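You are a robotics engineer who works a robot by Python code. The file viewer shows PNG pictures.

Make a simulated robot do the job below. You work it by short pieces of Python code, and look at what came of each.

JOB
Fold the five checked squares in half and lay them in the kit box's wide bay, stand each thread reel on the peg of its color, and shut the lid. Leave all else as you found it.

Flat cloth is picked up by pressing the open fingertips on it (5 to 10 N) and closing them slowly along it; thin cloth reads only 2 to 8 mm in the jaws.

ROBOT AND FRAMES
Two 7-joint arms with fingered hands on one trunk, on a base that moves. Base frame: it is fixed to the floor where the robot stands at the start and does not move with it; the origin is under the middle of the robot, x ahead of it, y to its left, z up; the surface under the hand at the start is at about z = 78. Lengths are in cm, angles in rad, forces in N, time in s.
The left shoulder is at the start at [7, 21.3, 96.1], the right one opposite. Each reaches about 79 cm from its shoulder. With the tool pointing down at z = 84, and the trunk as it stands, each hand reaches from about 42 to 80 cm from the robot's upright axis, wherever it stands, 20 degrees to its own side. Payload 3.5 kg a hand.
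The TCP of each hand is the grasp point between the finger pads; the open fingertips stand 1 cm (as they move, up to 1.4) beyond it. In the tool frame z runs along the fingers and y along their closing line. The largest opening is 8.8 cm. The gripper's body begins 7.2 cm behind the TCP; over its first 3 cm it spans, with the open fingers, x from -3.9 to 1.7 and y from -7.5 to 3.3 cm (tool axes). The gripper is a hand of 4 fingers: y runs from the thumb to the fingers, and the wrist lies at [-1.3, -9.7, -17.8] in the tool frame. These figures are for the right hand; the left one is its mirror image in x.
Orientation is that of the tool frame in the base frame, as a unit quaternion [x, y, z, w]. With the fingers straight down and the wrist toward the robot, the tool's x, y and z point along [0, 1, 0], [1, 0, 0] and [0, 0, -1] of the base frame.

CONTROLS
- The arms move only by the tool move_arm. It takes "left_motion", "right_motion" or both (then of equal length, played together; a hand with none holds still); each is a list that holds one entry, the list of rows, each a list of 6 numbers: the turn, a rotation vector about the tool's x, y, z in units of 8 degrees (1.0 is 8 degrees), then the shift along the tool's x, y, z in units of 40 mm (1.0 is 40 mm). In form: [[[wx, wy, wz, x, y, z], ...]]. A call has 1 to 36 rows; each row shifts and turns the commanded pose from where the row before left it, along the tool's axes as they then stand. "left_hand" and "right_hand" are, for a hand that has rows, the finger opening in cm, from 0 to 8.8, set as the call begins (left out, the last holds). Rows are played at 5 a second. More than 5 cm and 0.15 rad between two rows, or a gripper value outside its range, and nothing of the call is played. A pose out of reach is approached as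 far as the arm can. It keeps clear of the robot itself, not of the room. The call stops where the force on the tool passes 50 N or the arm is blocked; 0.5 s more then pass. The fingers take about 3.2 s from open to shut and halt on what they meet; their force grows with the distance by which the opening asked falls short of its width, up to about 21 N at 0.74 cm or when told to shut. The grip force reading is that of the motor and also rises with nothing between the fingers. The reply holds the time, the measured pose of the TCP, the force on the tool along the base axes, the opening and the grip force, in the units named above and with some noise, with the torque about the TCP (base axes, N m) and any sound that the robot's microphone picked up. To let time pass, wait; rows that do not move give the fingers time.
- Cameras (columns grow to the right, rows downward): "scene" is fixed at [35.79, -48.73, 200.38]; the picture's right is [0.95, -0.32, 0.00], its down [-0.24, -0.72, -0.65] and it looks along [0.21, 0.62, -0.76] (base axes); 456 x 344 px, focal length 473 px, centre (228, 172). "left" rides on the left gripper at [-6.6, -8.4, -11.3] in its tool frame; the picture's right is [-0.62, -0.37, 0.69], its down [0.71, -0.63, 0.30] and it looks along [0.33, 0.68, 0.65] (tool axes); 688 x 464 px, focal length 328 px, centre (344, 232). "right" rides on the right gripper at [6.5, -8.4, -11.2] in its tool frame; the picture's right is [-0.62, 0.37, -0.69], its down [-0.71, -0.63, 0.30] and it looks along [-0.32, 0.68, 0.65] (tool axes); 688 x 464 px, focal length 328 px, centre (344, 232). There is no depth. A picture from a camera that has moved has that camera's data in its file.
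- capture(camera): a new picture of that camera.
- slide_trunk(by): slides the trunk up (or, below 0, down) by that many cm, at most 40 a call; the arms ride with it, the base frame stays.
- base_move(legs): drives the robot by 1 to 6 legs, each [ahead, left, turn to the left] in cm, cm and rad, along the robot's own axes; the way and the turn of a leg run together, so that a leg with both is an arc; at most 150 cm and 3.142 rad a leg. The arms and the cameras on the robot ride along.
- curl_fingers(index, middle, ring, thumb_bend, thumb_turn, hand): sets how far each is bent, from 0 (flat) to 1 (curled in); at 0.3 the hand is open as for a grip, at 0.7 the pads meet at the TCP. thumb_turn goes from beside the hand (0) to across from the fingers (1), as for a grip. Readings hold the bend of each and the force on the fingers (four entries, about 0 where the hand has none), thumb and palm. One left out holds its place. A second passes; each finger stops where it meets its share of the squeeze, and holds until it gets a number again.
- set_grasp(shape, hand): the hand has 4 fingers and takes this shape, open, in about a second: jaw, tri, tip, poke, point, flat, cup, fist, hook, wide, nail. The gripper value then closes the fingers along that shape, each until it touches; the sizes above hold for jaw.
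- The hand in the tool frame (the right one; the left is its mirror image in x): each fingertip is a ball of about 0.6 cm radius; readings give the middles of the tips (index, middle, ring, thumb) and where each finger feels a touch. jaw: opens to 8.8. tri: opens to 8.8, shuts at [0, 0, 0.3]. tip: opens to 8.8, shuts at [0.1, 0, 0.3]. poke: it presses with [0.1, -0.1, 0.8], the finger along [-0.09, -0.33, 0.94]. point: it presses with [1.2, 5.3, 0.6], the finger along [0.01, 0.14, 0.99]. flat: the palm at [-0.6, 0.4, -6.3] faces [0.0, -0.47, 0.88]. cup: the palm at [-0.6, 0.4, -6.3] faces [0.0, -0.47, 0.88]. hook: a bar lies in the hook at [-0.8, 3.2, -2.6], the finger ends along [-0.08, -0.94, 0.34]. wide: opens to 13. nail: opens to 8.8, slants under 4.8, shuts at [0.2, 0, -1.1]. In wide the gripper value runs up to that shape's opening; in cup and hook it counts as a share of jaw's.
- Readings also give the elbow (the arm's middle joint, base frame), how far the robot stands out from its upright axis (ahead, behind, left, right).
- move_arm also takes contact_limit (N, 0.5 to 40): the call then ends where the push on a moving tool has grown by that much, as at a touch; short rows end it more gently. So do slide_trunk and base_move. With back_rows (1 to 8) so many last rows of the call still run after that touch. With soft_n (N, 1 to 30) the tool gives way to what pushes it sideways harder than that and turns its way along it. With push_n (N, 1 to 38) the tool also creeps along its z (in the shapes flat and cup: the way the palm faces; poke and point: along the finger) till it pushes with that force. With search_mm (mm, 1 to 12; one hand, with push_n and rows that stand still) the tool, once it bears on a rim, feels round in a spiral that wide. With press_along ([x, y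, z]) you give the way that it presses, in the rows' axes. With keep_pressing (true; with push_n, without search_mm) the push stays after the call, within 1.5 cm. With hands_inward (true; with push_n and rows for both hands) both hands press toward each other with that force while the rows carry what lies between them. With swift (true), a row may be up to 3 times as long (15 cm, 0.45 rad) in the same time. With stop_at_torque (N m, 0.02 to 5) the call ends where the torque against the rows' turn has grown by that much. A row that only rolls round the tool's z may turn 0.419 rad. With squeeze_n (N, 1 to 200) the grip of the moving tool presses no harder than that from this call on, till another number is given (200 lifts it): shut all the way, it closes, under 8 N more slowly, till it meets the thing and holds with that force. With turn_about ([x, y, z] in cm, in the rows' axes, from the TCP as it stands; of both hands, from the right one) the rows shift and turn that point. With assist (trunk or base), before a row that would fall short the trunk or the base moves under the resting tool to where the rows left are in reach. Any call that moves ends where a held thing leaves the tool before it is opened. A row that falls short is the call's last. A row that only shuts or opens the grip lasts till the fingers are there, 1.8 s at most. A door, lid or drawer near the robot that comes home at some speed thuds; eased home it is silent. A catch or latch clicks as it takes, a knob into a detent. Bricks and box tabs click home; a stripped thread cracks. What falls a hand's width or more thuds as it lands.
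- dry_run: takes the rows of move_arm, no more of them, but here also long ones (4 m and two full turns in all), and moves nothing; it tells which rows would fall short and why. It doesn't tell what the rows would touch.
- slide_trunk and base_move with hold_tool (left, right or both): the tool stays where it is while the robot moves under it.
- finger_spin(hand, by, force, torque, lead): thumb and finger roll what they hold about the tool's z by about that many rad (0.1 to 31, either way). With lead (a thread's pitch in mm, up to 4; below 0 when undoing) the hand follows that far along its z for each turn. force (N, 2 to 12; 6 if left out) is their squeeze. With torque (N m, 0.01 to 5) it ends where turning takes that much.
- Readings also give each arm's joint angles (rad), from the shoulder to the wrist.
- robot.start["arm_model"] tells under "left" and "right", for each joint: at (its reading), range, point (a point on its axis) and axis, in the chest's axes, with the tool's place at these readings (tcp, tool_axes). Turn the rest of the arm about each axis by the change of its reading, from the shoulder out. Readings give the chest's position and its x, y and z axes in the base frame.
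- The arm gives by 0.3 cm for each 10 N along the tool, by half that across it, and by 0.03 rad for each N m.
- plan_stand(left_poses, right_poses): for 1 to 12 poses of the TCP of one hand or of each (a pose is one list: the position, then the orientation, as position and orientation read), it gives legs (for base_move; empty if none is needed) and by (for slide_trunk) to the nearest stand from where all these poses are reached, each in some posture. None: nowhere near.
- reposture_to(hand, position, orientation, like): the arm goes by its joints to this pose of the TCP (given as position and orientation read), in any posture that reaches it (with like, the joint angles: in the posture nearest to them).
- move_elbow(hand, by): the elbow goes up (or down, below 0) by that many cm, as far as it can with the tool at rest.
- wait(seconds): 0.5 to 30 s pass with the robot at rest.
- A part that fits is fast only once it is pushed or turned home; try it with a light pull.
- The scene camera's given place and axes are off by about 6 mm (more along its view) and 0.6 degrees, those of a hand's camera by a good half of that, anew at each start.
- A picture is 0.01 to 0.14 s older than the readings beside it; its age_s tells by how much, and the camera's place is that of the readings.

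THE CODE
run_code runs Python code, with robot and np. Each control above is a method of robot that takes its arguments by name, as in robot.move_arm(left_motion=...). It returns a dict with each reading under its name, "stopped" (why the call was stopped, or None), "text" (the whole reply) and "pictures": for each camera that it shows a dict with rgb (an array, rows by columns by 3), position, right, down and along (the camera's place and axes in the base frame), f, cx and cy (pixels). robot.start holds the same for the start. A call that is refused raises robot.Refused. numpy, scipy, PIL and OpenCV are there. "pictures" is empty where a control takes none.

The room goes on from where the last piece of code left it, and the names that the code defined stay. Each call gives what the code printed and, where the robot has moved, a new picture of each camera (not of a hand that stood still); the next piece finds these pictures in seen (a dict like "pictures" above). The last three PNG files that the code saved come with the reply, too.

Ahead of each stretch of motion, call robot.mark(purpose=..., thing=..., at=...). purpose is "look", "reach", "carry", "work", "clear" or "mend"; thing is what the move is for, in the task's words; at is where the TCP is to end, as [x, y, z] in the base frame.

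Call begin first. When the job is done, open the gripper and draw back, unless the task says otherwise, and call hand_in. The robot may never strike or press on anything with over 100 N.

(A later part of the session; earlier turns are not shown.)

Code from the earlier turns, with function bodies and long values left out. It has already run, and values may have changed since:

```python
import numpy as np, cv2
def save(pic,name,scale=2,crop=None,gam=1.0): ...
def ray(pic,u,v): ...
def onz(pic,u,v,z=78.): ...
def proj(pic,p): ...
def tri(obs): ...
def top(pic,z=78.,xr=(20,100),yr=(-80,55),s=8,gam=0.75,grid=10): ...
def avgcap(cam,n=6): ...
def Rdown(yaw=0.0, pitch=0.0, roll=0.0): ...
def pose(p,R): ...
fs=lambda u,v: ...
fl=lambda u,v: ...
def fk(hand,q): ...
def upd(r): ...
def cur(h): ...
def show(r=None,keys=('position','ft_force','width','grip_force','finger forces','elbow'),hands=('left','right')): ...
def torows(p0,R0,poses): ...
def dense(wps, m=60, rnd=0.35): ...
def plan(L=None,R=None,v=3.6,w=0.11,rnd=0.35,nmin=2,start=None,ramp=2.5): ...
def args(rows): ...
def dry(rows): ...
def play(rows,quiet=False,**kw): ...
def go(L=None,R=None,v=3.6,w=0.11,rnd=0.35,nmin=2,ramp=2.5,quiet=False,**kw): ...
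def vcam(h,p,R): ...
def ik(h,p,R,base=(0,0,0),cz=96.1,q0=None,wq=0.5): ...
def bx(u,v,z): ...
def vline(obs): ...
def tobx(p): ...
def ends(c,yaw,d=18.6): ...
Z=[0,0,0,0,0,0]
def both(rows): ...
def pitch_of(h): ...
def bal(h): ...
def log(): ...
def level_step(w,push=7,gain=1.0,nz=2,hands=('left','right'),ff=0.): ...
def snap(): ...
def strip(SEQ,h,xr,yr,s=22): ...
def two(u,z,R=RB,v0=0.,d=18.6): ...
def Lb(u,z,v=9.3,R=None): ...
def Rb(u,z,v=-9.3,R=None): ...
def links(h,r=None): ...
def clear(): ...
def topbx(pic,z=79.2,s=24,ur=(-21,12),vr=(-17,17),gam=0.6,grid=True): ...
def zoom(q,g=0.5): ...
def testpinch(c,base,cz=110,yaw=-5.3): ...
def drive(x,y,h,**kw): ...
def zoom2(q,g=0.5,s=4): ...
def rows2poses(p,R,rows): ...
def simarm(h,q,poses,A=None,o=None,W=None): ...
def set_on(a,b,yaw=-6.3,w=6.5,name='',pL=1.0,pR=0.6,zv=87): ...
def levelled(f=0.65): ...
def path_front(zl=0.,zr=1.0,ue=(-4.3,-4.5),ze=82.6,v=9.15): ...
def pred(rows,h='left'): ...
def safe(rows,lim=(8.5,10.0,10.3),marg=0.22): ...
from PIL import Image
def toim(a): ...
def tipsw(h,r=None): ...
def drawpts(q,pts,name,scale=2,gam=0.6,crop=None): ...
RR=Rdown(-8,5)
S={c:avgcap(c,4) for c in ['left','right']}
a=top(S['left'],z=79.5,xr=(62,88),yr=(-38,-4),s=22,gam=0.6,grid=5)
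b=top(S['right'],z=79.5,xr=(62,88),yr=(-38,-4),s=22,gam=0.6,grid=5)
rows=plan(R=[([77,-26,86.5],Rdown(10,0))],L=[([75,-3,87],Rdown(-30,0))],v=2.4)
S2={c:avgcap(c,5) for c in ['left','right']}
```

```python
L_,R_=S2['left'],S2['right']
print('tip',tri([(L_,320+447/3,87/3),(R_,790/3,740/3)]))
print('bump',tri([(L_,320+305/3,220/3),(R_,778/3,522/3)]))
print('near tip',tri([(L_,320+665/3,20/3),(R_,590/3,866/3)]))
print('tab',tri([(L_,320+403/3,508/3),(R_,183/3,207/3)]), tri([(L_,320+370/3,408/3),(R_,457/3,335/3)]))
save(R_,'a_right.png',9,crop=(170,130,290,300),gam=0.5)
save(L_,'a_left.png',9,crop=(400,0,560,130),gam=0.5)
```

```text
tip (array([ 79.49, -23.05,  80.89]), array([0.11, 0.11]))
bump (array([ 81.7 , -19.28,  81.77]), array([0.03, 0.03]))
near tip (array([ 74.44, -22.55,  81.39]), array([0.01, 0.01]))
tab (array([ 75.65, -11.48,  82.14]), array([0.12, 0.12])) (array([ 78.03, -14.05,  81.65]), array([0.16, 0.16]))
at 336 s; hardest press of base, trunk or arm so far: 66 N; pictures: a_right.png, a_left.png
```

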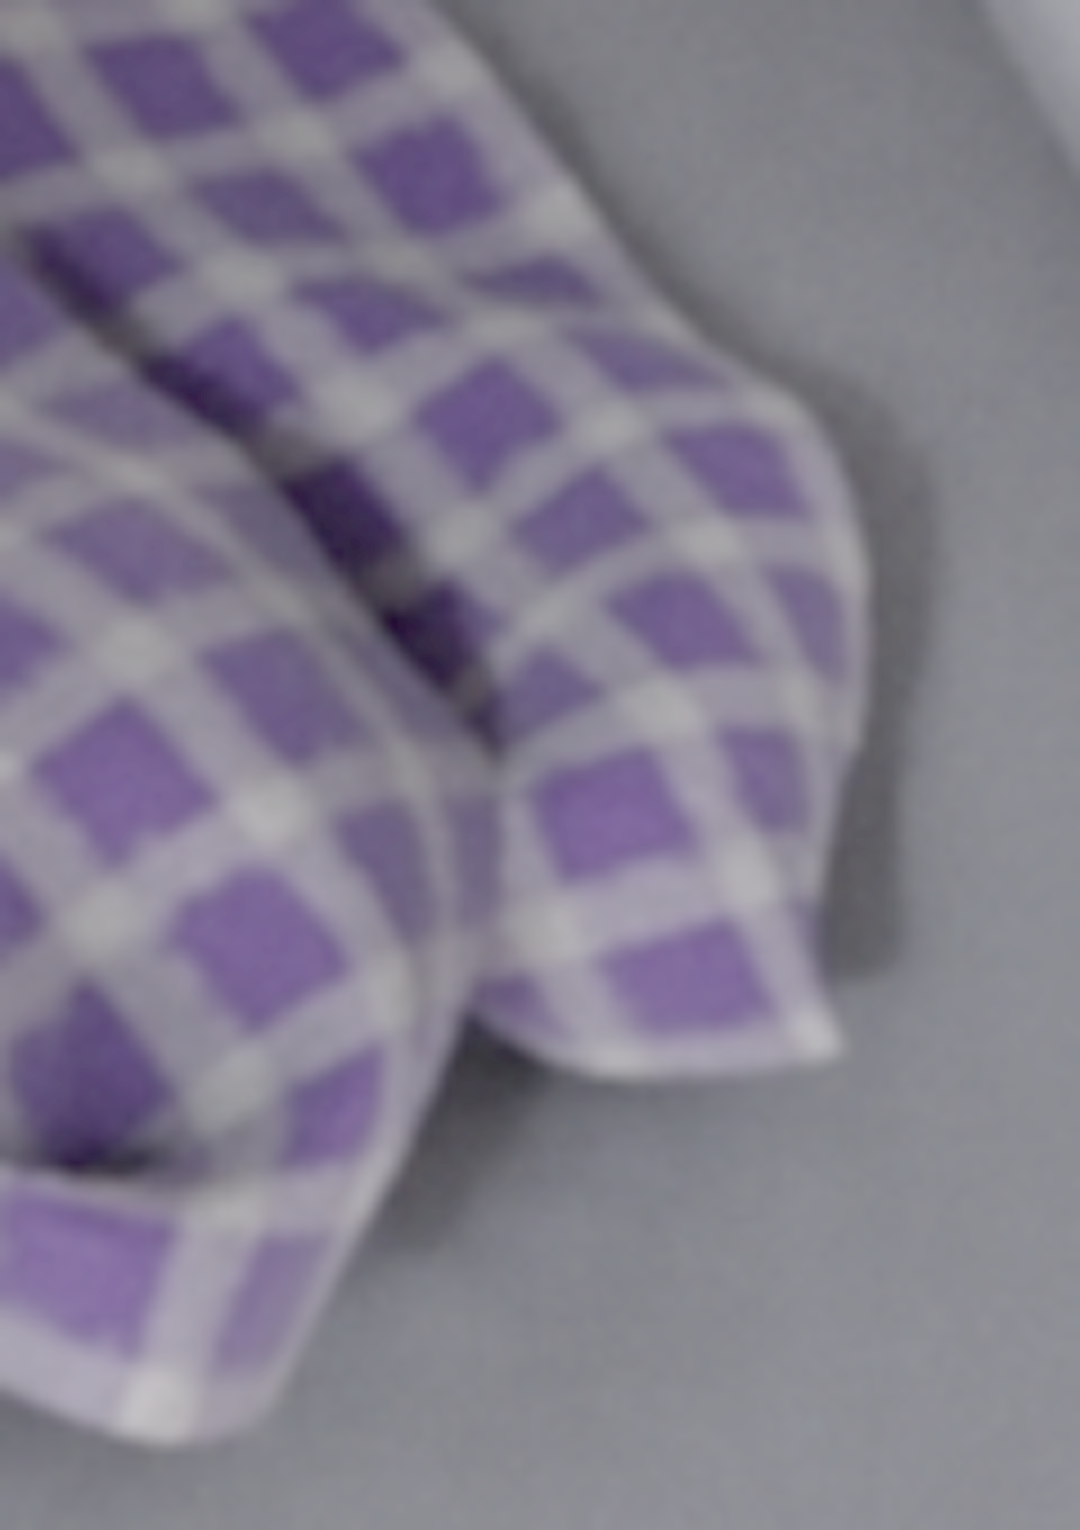

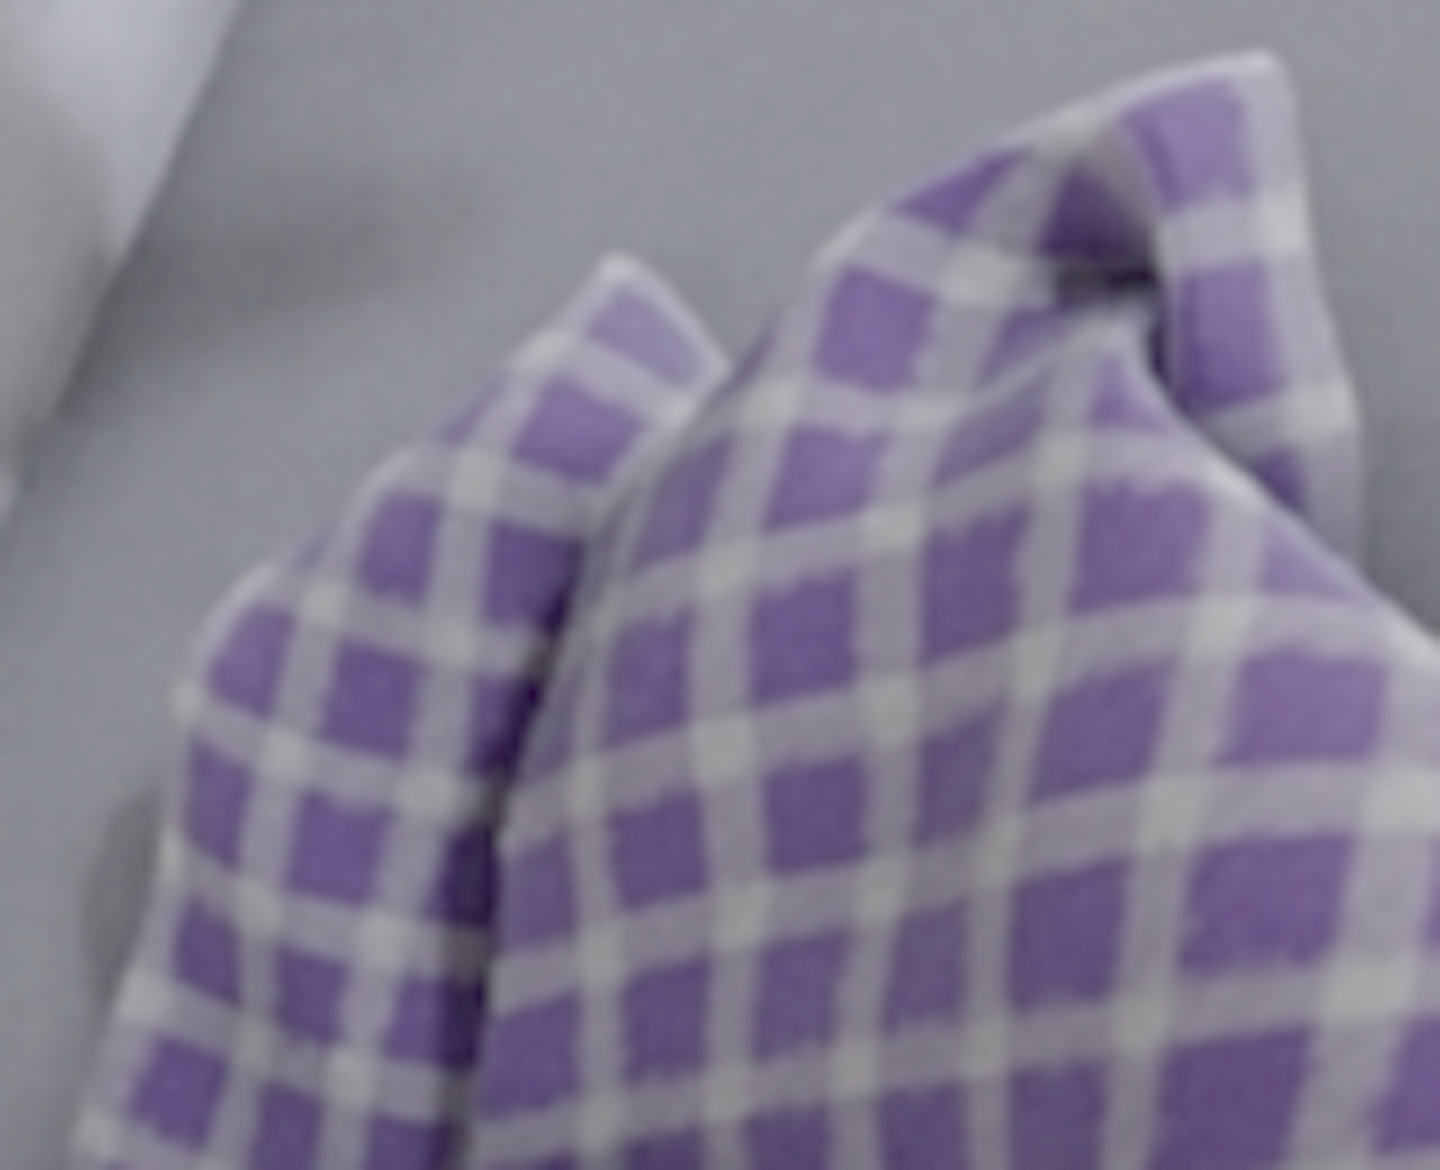

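```python
robot.mark(purpose='mend',thing='purple checked square (pinch its raised corner)',at=[80.6,-21.3,80.2])
RR=Rdown(-15,6)
rows=plan(R=[([80.3,-21.8,85.5],RR),([80.6,-21.3,83.2],RR)],v=1.6)
if safe(rows): r=play(rows,right_hand=3.2)
q=avgcap('right',3); T=tipsw('right'); print(np.round(T,2))
pts=[]
for t in T:
    for z,c in ((81.5,(255,0,0)),(80.5,(255,255,0)),(79.5,(0,255,0))): pts.append(([t[0],t[1],z],c))
drawpts(q,pts,'a_right.png',4,crop=(140,130,420,400),gam=0.5)
```

```text
t 337.8 stopped: None | base [10.02, -12.43, -0.082] chest z 110.12 out [76.0, 26.0, 30.0, 28.0]
  left {'position': [75.01, -2.91, 86.92], 'ft_force': [0.2, -0.2, 0.5], 'width': 4.0, 'grip_force': 0.0, 'finger forces': [0.0, 0.0, 0.0, 0.0, 0.0, 0.1], 'elbow': [44.89, 9.12, 123.79]}
  right {'position': [80.87, -21.17, 83.18], 'ft_force': [-0.6, 0.1, 0.3], 'width': 3.26, 'grip_force': 0.2, 'finger forces': [0.1, 0.1, 0.0, 0.0, 0.0, 0.0], 'elbow': [43.61, -26.82, 107.9]}
  >> ["right joints allow a turn about the tool's z of: [0.0, -1.047]", 'hardest press of base, trunk or arm so far: 66 N', 'stops so far: 2']
[[ 83.11 -21.26  83.2 ]
 [ 82.7  -22.67  83.1 ]
 [ 82.42 -23.92  83.38]
 [ 78.65 -20.52  82.72]]
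at 338 s; hardest press of base, trunk or arm so far: 66 N; pictures: scene, right, a_right.png
```

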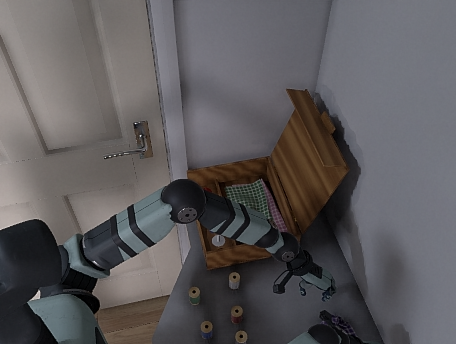

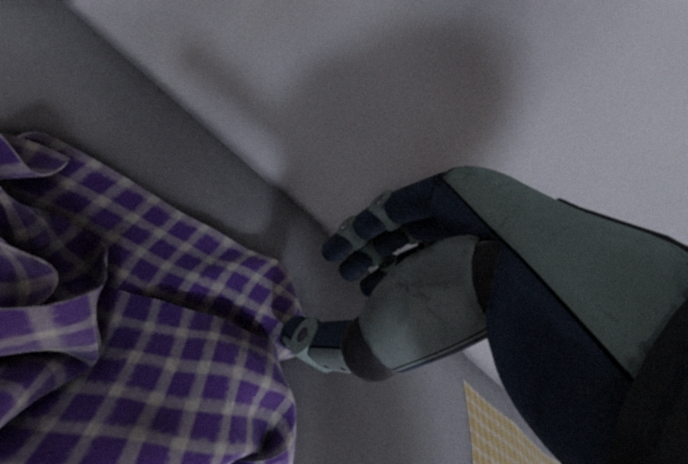

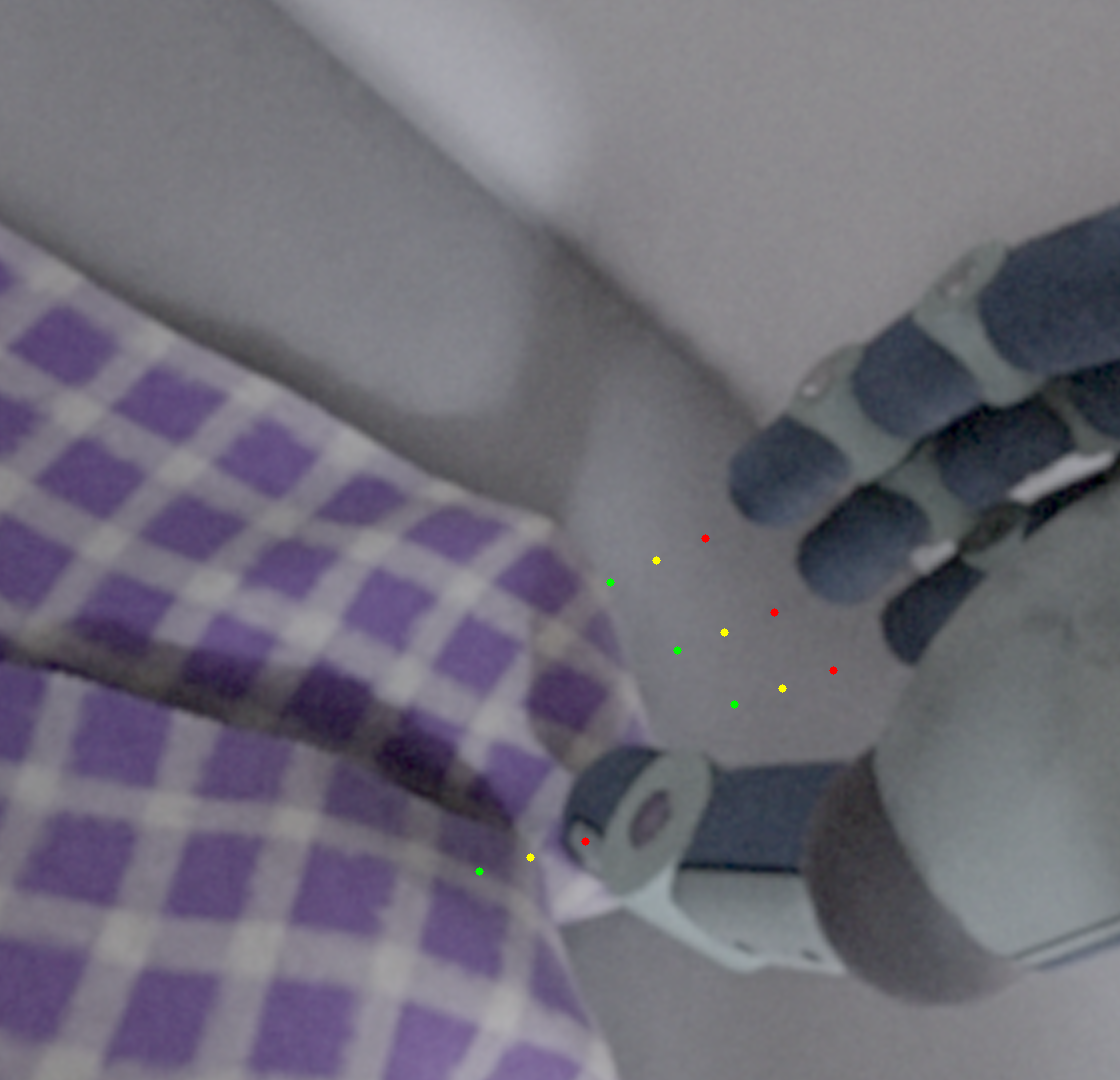

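```python
r=go(R=[([80.8,-20.9,80.2],RR)],v=1.0,quiet=True)
q=avgcap('right',2); save(q,'a0.png',4,crop=(180,160,420,400),gam=0.5)
r=upd(robot.move_arm(right_motion=[[Z]*7],right_hand=0.0)); show(r,hands=('right',)); print(r['right_fingertips'])
q=avgcap('right',3); save(q,'a_right.png',4,crop=(180,160,420,400),gam=0.5)
q=avgcap('left',3); save(q,'a_left.png',4,crop=(360,0,620,260),gam=0.5)
```

```text
t 342.9 stopped: None | base [10.02, -12.43, -0.082] chest z 110.07 out [74.0, 26.0, 30.0, 28.0]
  right {'position': [80.85, -20.92, 80.18], 'ft_force': [-0.7, 0.0, 0.8], 'width': 0.0, 'grip_force': 21.7, 'finger forces': [0.0, 0.1, 0.1, 0.1, 0.0, 0.1], 'elbow': [43.3, -26.29, 105.92]}
  >> ["right joints allow a turn about the tool's z of: [0.175, -0.873]", 'hardest press of base, trunk or arm so far: 66 N', 'stops so far: 2']
[[0.53, -0.14, 0.12], [-1.06, 0.11, 0.54], [-2.28, -0.19, 0.08], [-0.05, 0.16, 0.16]]
at 343 s; hardest press of base, trunk or arm so far: 66 N; pictures: scene, right, a0.png, a_right.png, a_left.png
```

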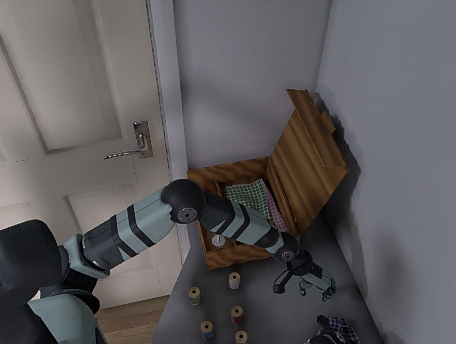

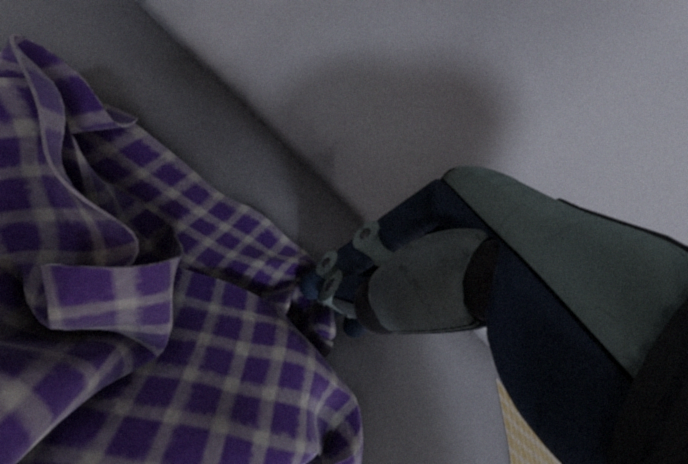

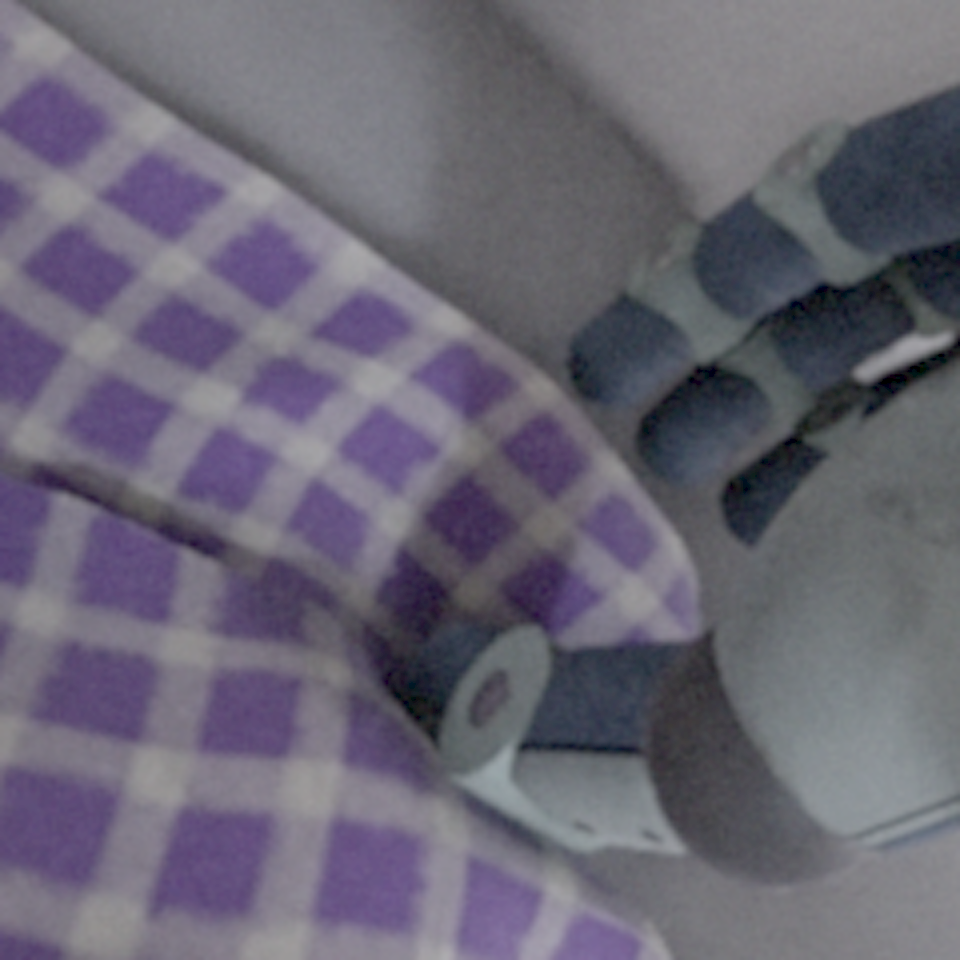

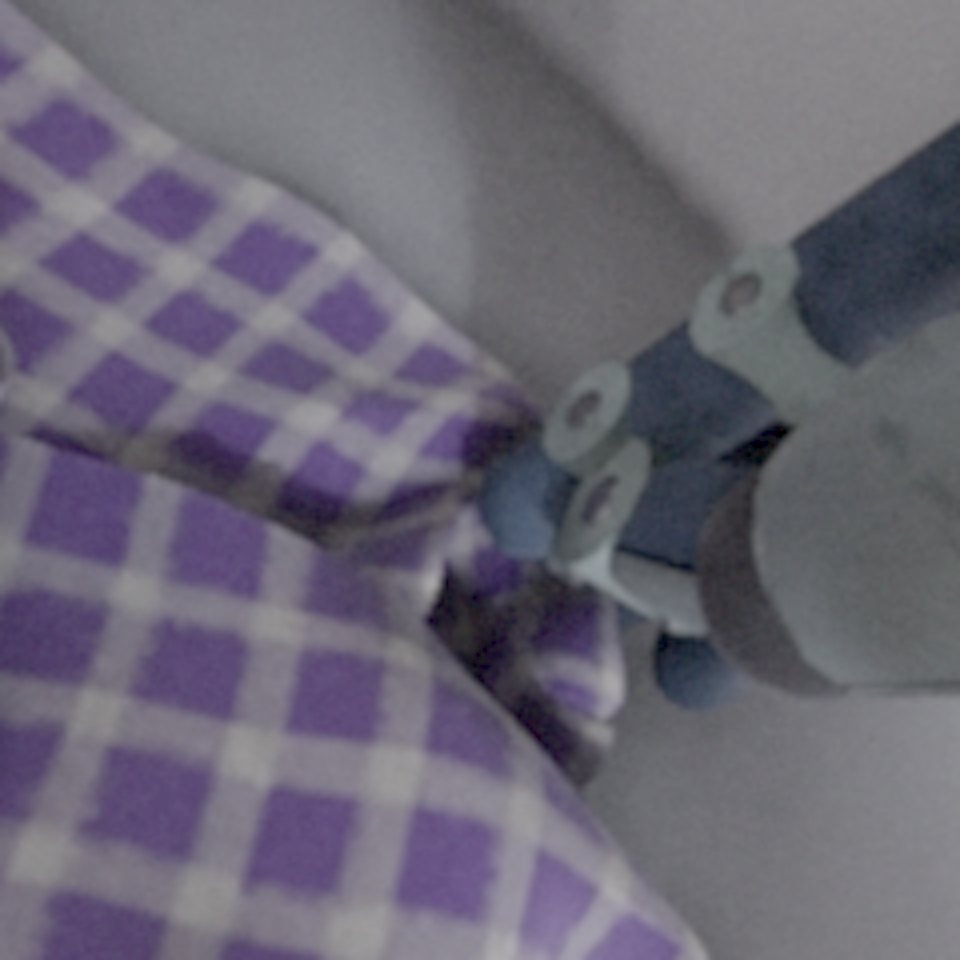

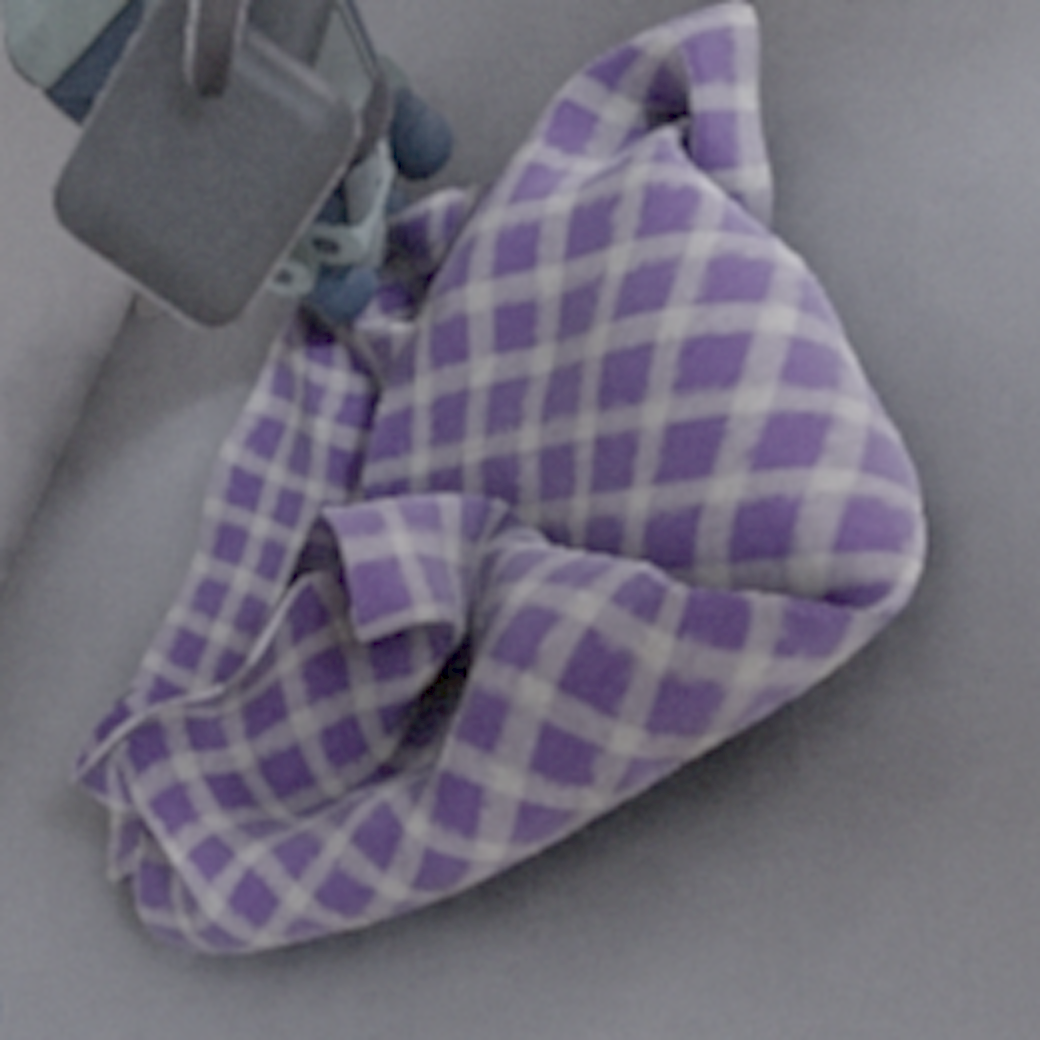

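```python
r=go(R=[([80.8,-21.2,83.2],RR)],v=1.2); print(r['right_fingertips'])
q=avgcap('right',3); save(q,'a_right.png',3,crop=(0,60,420,464),gam=0.5)
q2=avgcap('left',3); save(q2,'a_left.png',4,crop=(360,0,620,260),gam=0.5)
```

```text
t 344.6 stopped: None | base [10.02, -12.43, -0.082] chest z 110.02 out [74.0, 26.0, 30.0, 27.0]
  left {'position': [75.01, -2.93, 86.94], 'ft_force': [0.1, -0.2, 0.5], 'width': 4.0, 'grip_force': 0.1, 'finger forces': [0.0, 0.0, 0.0, 0.1, 0.1, 0.0], 'elbow': [44.89, 9.12, 123.79]}
  right {'position': [80.73, -21.21, 83.23], 'ft_force': [-0.4, 0.1, 0.4], 'width': 0.0, 'grip_force': 20.9, 'finger forces': [0.0, 0.1, 0.0, 0.0, 0.0, 0.1], 'elbow': [44.1, -29.41, 107.3]}
  >> ["right joints allow a turn about the tool's z of: [0.349, -0.873]", 'hardest press of base, trunk or arm so far: 66 N', 'stops so far: 2']
[[0.53, -0.14, 0.12], [-1.06, 0.11, 0.54], [-2.28, -0.19, 0.08], [-0.05, 0.16, 0.16]]
at 345 s; hardest press of base, trunk or arm so far: 66 N; pictures: scene, right, a_right.png, a_left.png
```

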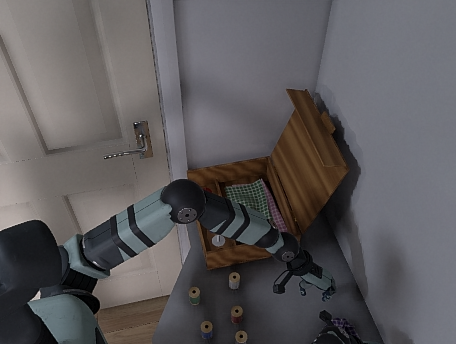

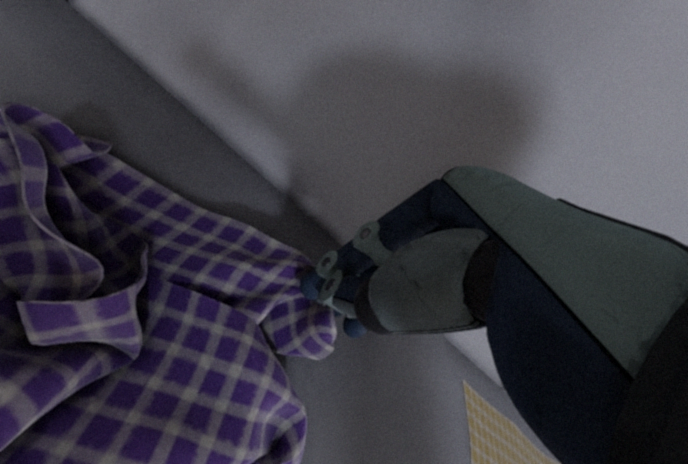

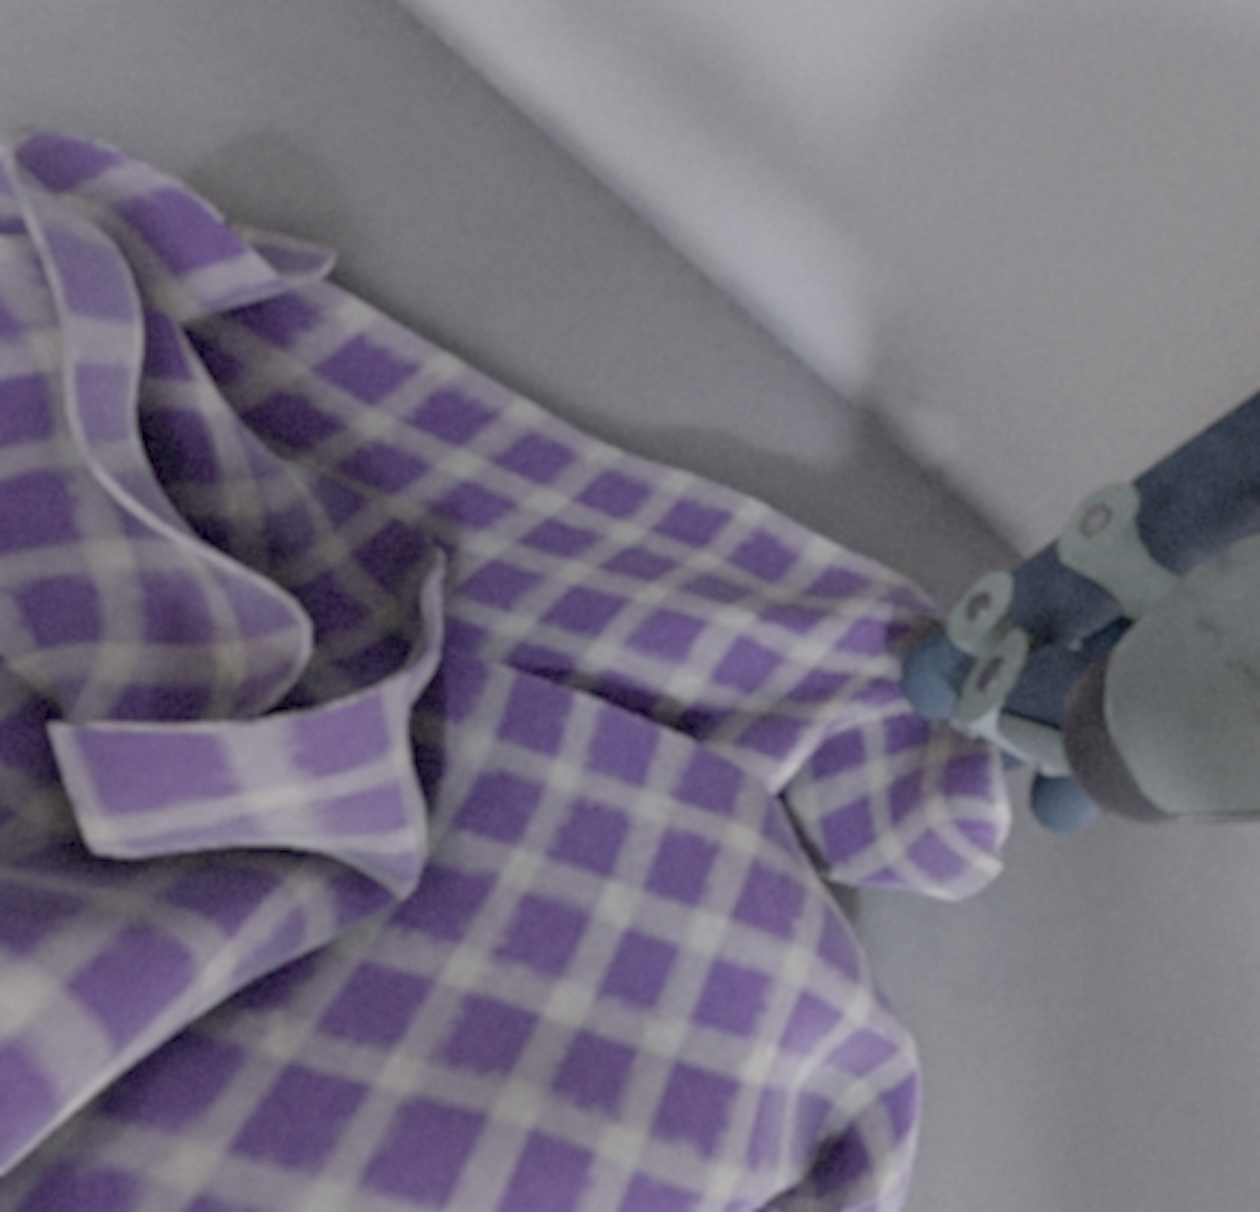

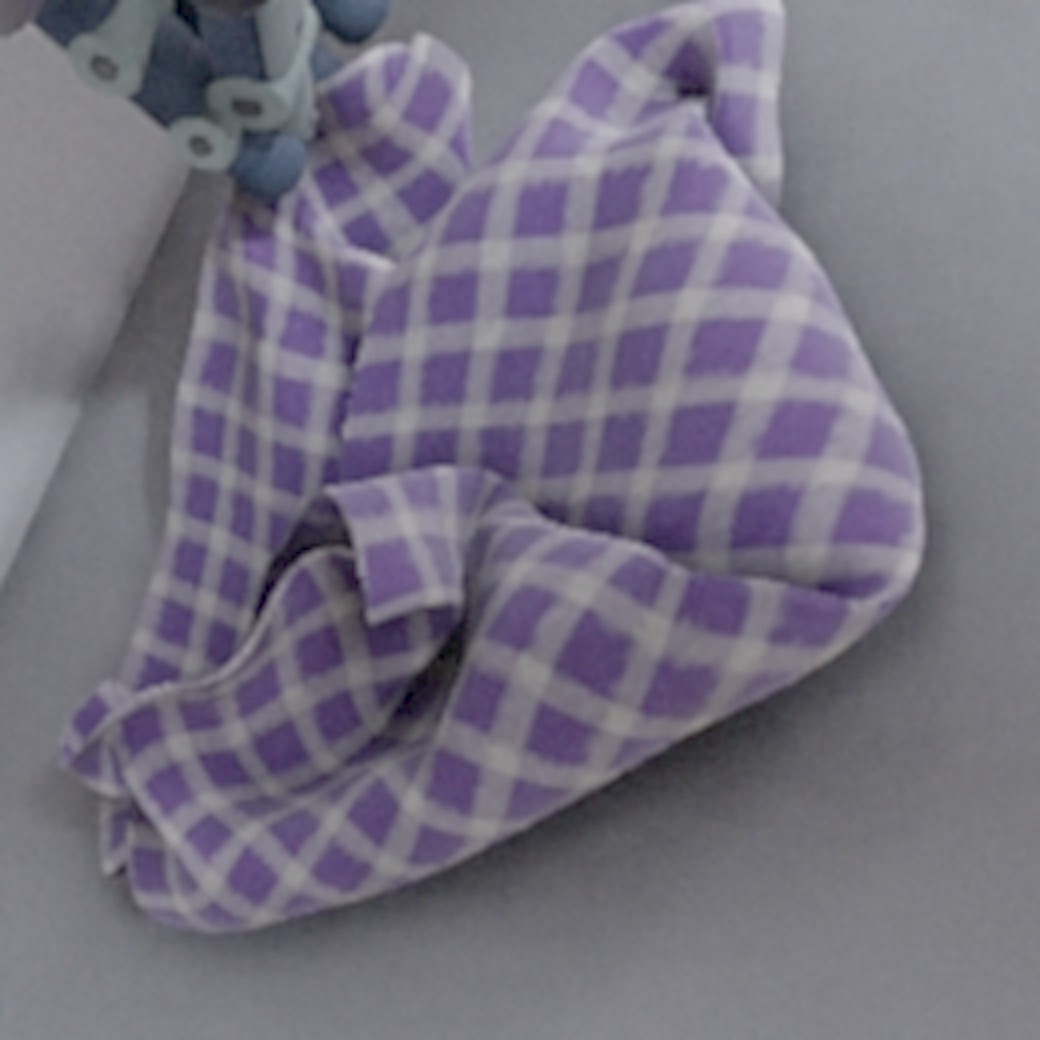

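```python
robot.mark(purpose='mend',thing='purple checked square (lift by one corner)',at=[75,-20,108])
rows=plan(R=[([79,-21,92],Rdown(-12,14)),([75,-20,108],Rdown(-5,28))],L=[([68,1,92],Rdown(-35,8)),([61,3,96],Rdown(-38,18))],v=2.2)
if safe(rows): r=play(rows)
S={c:avgcap(c,4) for c in ['left','right']}
S={c:avgcap(c,4) for c in ['left','right']}
save(S['left'],'a_left.png',3,crop=(300,0,688,400),gam=0.5); save(S['right'],'a_right.png',3,crop=(0,150,420,464),gam=0.5)
```

```text
pred max v [-14.1 -16.6 -20.3] end q [ 2.71  0.47 -0.14  2.2  -0.43  0.15 -0.97] least margin 0.26 at j1
t 348.2 stopped: None | base [10.02, -12.43, -0.082] chest z 110.1 out [67.0, 26.0, 42.0, 32.0]
  left {'position': [61.06, 3.0, 96.08], 'ft_force': [0.5, -0.5, 0.5], 'width': 4.0, 'grip_force': 0.1, 'finger forces': [0.1, 0.0, 0.0, 0.0, 0.0, 0.0], 'elbow': [33.3, 20.49, 132.8]}
  right {'position': [74.72, -20.1, 107.97], 'ft_force': [-0.3, 0.7, 1.7], 'width': 0.0, 'grip_force': 21.3, 'finger forces': [0.1, 0.1, 0.0, 0.0, 0.0, 0.0], 'elbow': [43.11, -40.6, 117.18]}
  >> ["left joints allow a turn about the tool's z of: [2.967, -4.363]", "right joints allow a turn about the tool's z of: [0.873, -2.094]", 'hardest press of base, trunk or arm so far: 66 N', 'stops so far: 2']
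at 349 s; hardest press of base, trunk or arm so far: 66 N; pictures: scene, right, left, a_left.png, a_right.png
```

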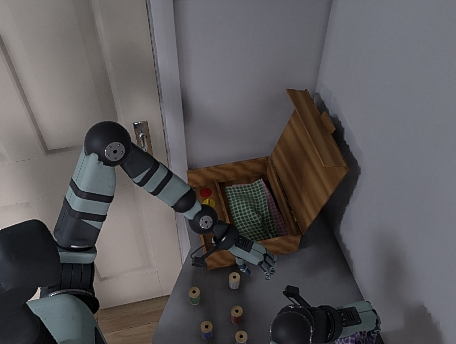

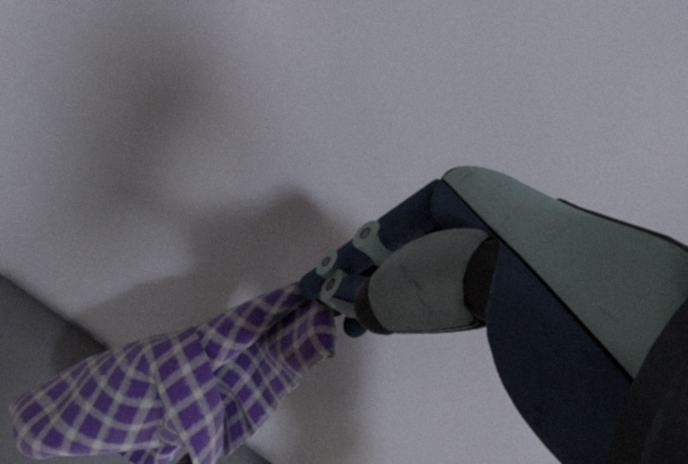

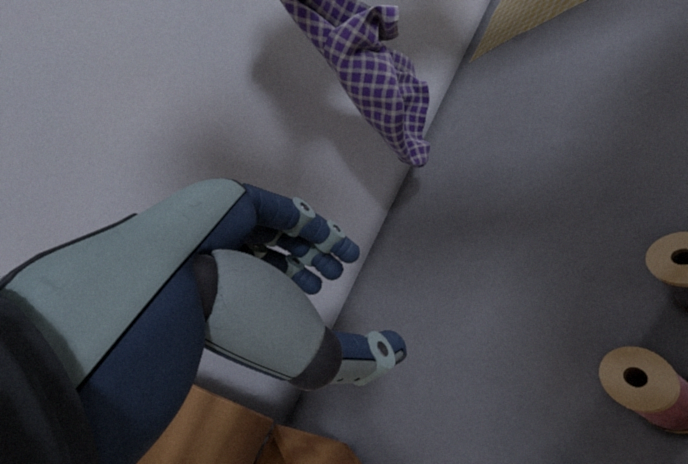

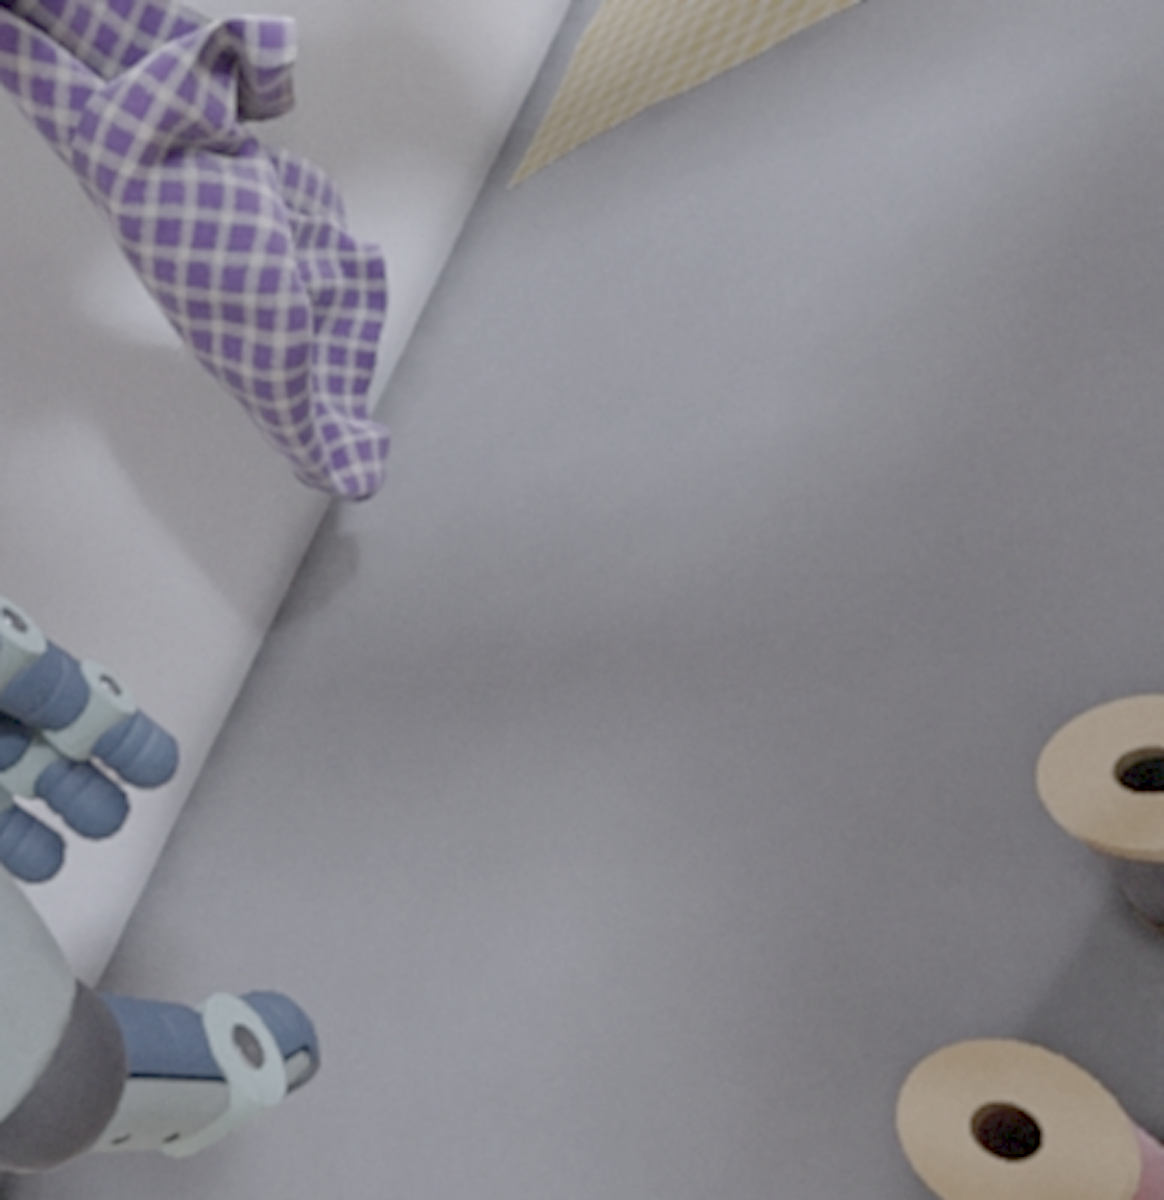

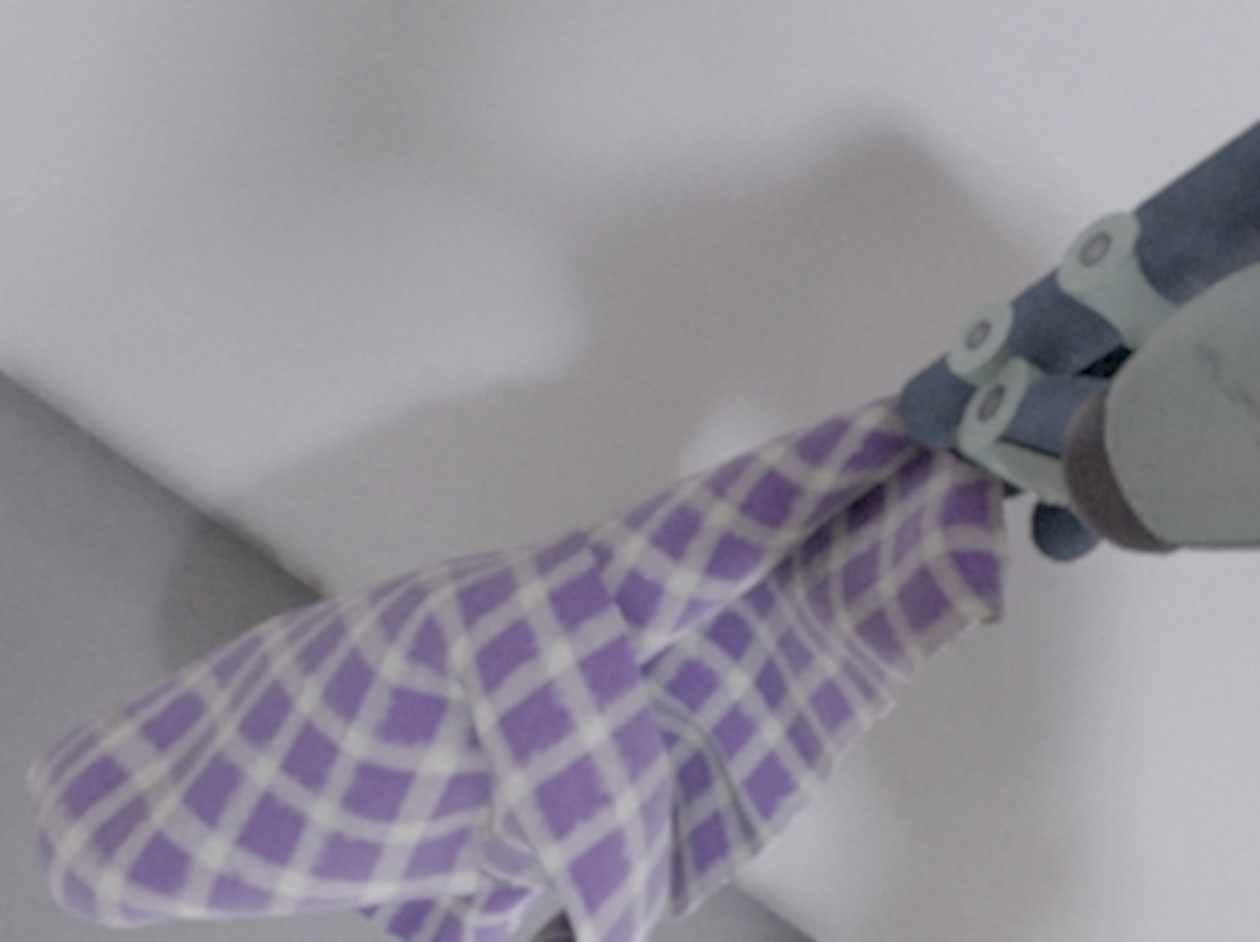

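```python
def view_search(h,pts,cands):
    out=[]
    for p,y,pt in cands:
        q=vcam(h,np.array(p,float),Rdown(y,pt))
        out.append((p,y,pt,np.round(q['position'],0).tolist(),[np.round(proj(q,np.array(x,float))).tolist() for x in pts]))
    return out
for o in view_search('left',[(75,-20,108),(75,-20,84)],[((63,-2,96),y,pt) for y in (-25,-35,-45) for pt in (30,40)]): print(o)
```

```text
((63, -2, 96), -25, 30, [49.0, -3.0, 102.0], [[327.0, -15.0], [528.0, 174.0]])
((63, -2, 96), -25, 40, [48.0, -2.0, 99.0], [[360.0, 21.0], [563.0, 200.0]])
((63, -2, 96), -35, 30, [49.0, -0.0, 102.0], [[305.0, 28.0], [494.0, 195.0]])
((63, -2, 96), -35, 40, [48.0, 0.0, 99.0], [[339.0, 60.0], [526.0, 223.0]])
((63, -2, 96), -45, 30, [49.0, 2.0, 102.0], [[284.0, 66.0], [465.0, 217.0]])
((63, -2, 96), -45, 40, [49.0, 3.0, 99.0], [[319.0, 94.0], [495.0, 245.0]])
at 349 s; hardest press of base, trunk or arm so far: 66 N; pictures: none, as the robot has not moved
```

```python
robot.mark(purpose='look',thing='purple checked square',at=[66,-6,96])
rows=plan(L=[([66,-6,96],Rdown(-38,40))],v=2.4)
if safe(rows): r=play(rows)
S={c:avgcap(c,6) for c in ['left','right']}
save(S['left'],'a_left.png',4,crop=(290,0,620,300),gam=0.5)
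```

```text
pred max v [-13.3 -16.8 -20.5] end q [ 2.3   0.52  0.15  2.1  -0.74  0.55 -1.24] least margin 0.28 at j1
t 350.7 stopped: None | base [10.02, -12.43, -0.082] chest z 110.1 out [67.0, 26.0, 43.0, 32.0]
  left {'position': [65.98, -6.01, 96.07], 'ft_force': [0.2, -0.4, 1.0], 'width': 4.0, 'grip_force': 0.0, 'finger forces': [0.0, 0.0, 0.1, 0.1, 0.1, 0.1], 'elbow': [40.79, 20.71, 125.4]}
  right {'position': [74.64, -20.16, 107.99], 'ft_force': [-0.4, 0.5, 1.7], 'width': 0.0, 'grip_force': 20.8, 'finger forces': [0.0, 0.0, 0.0, 0.1, 0.0, 0.1], 'elbow': [43.0, -40.6, 117.19]}
  >> ["left joints allow a turn about the tool's z of: [2.793, -0.524]", 'hardest press of base, trunk or arm so far: 66 N', 'stops so far: 2']
at 352 s; hardest press of base, trunk or arm so far: 66 N; pictures: scene, left, a_left.png
```

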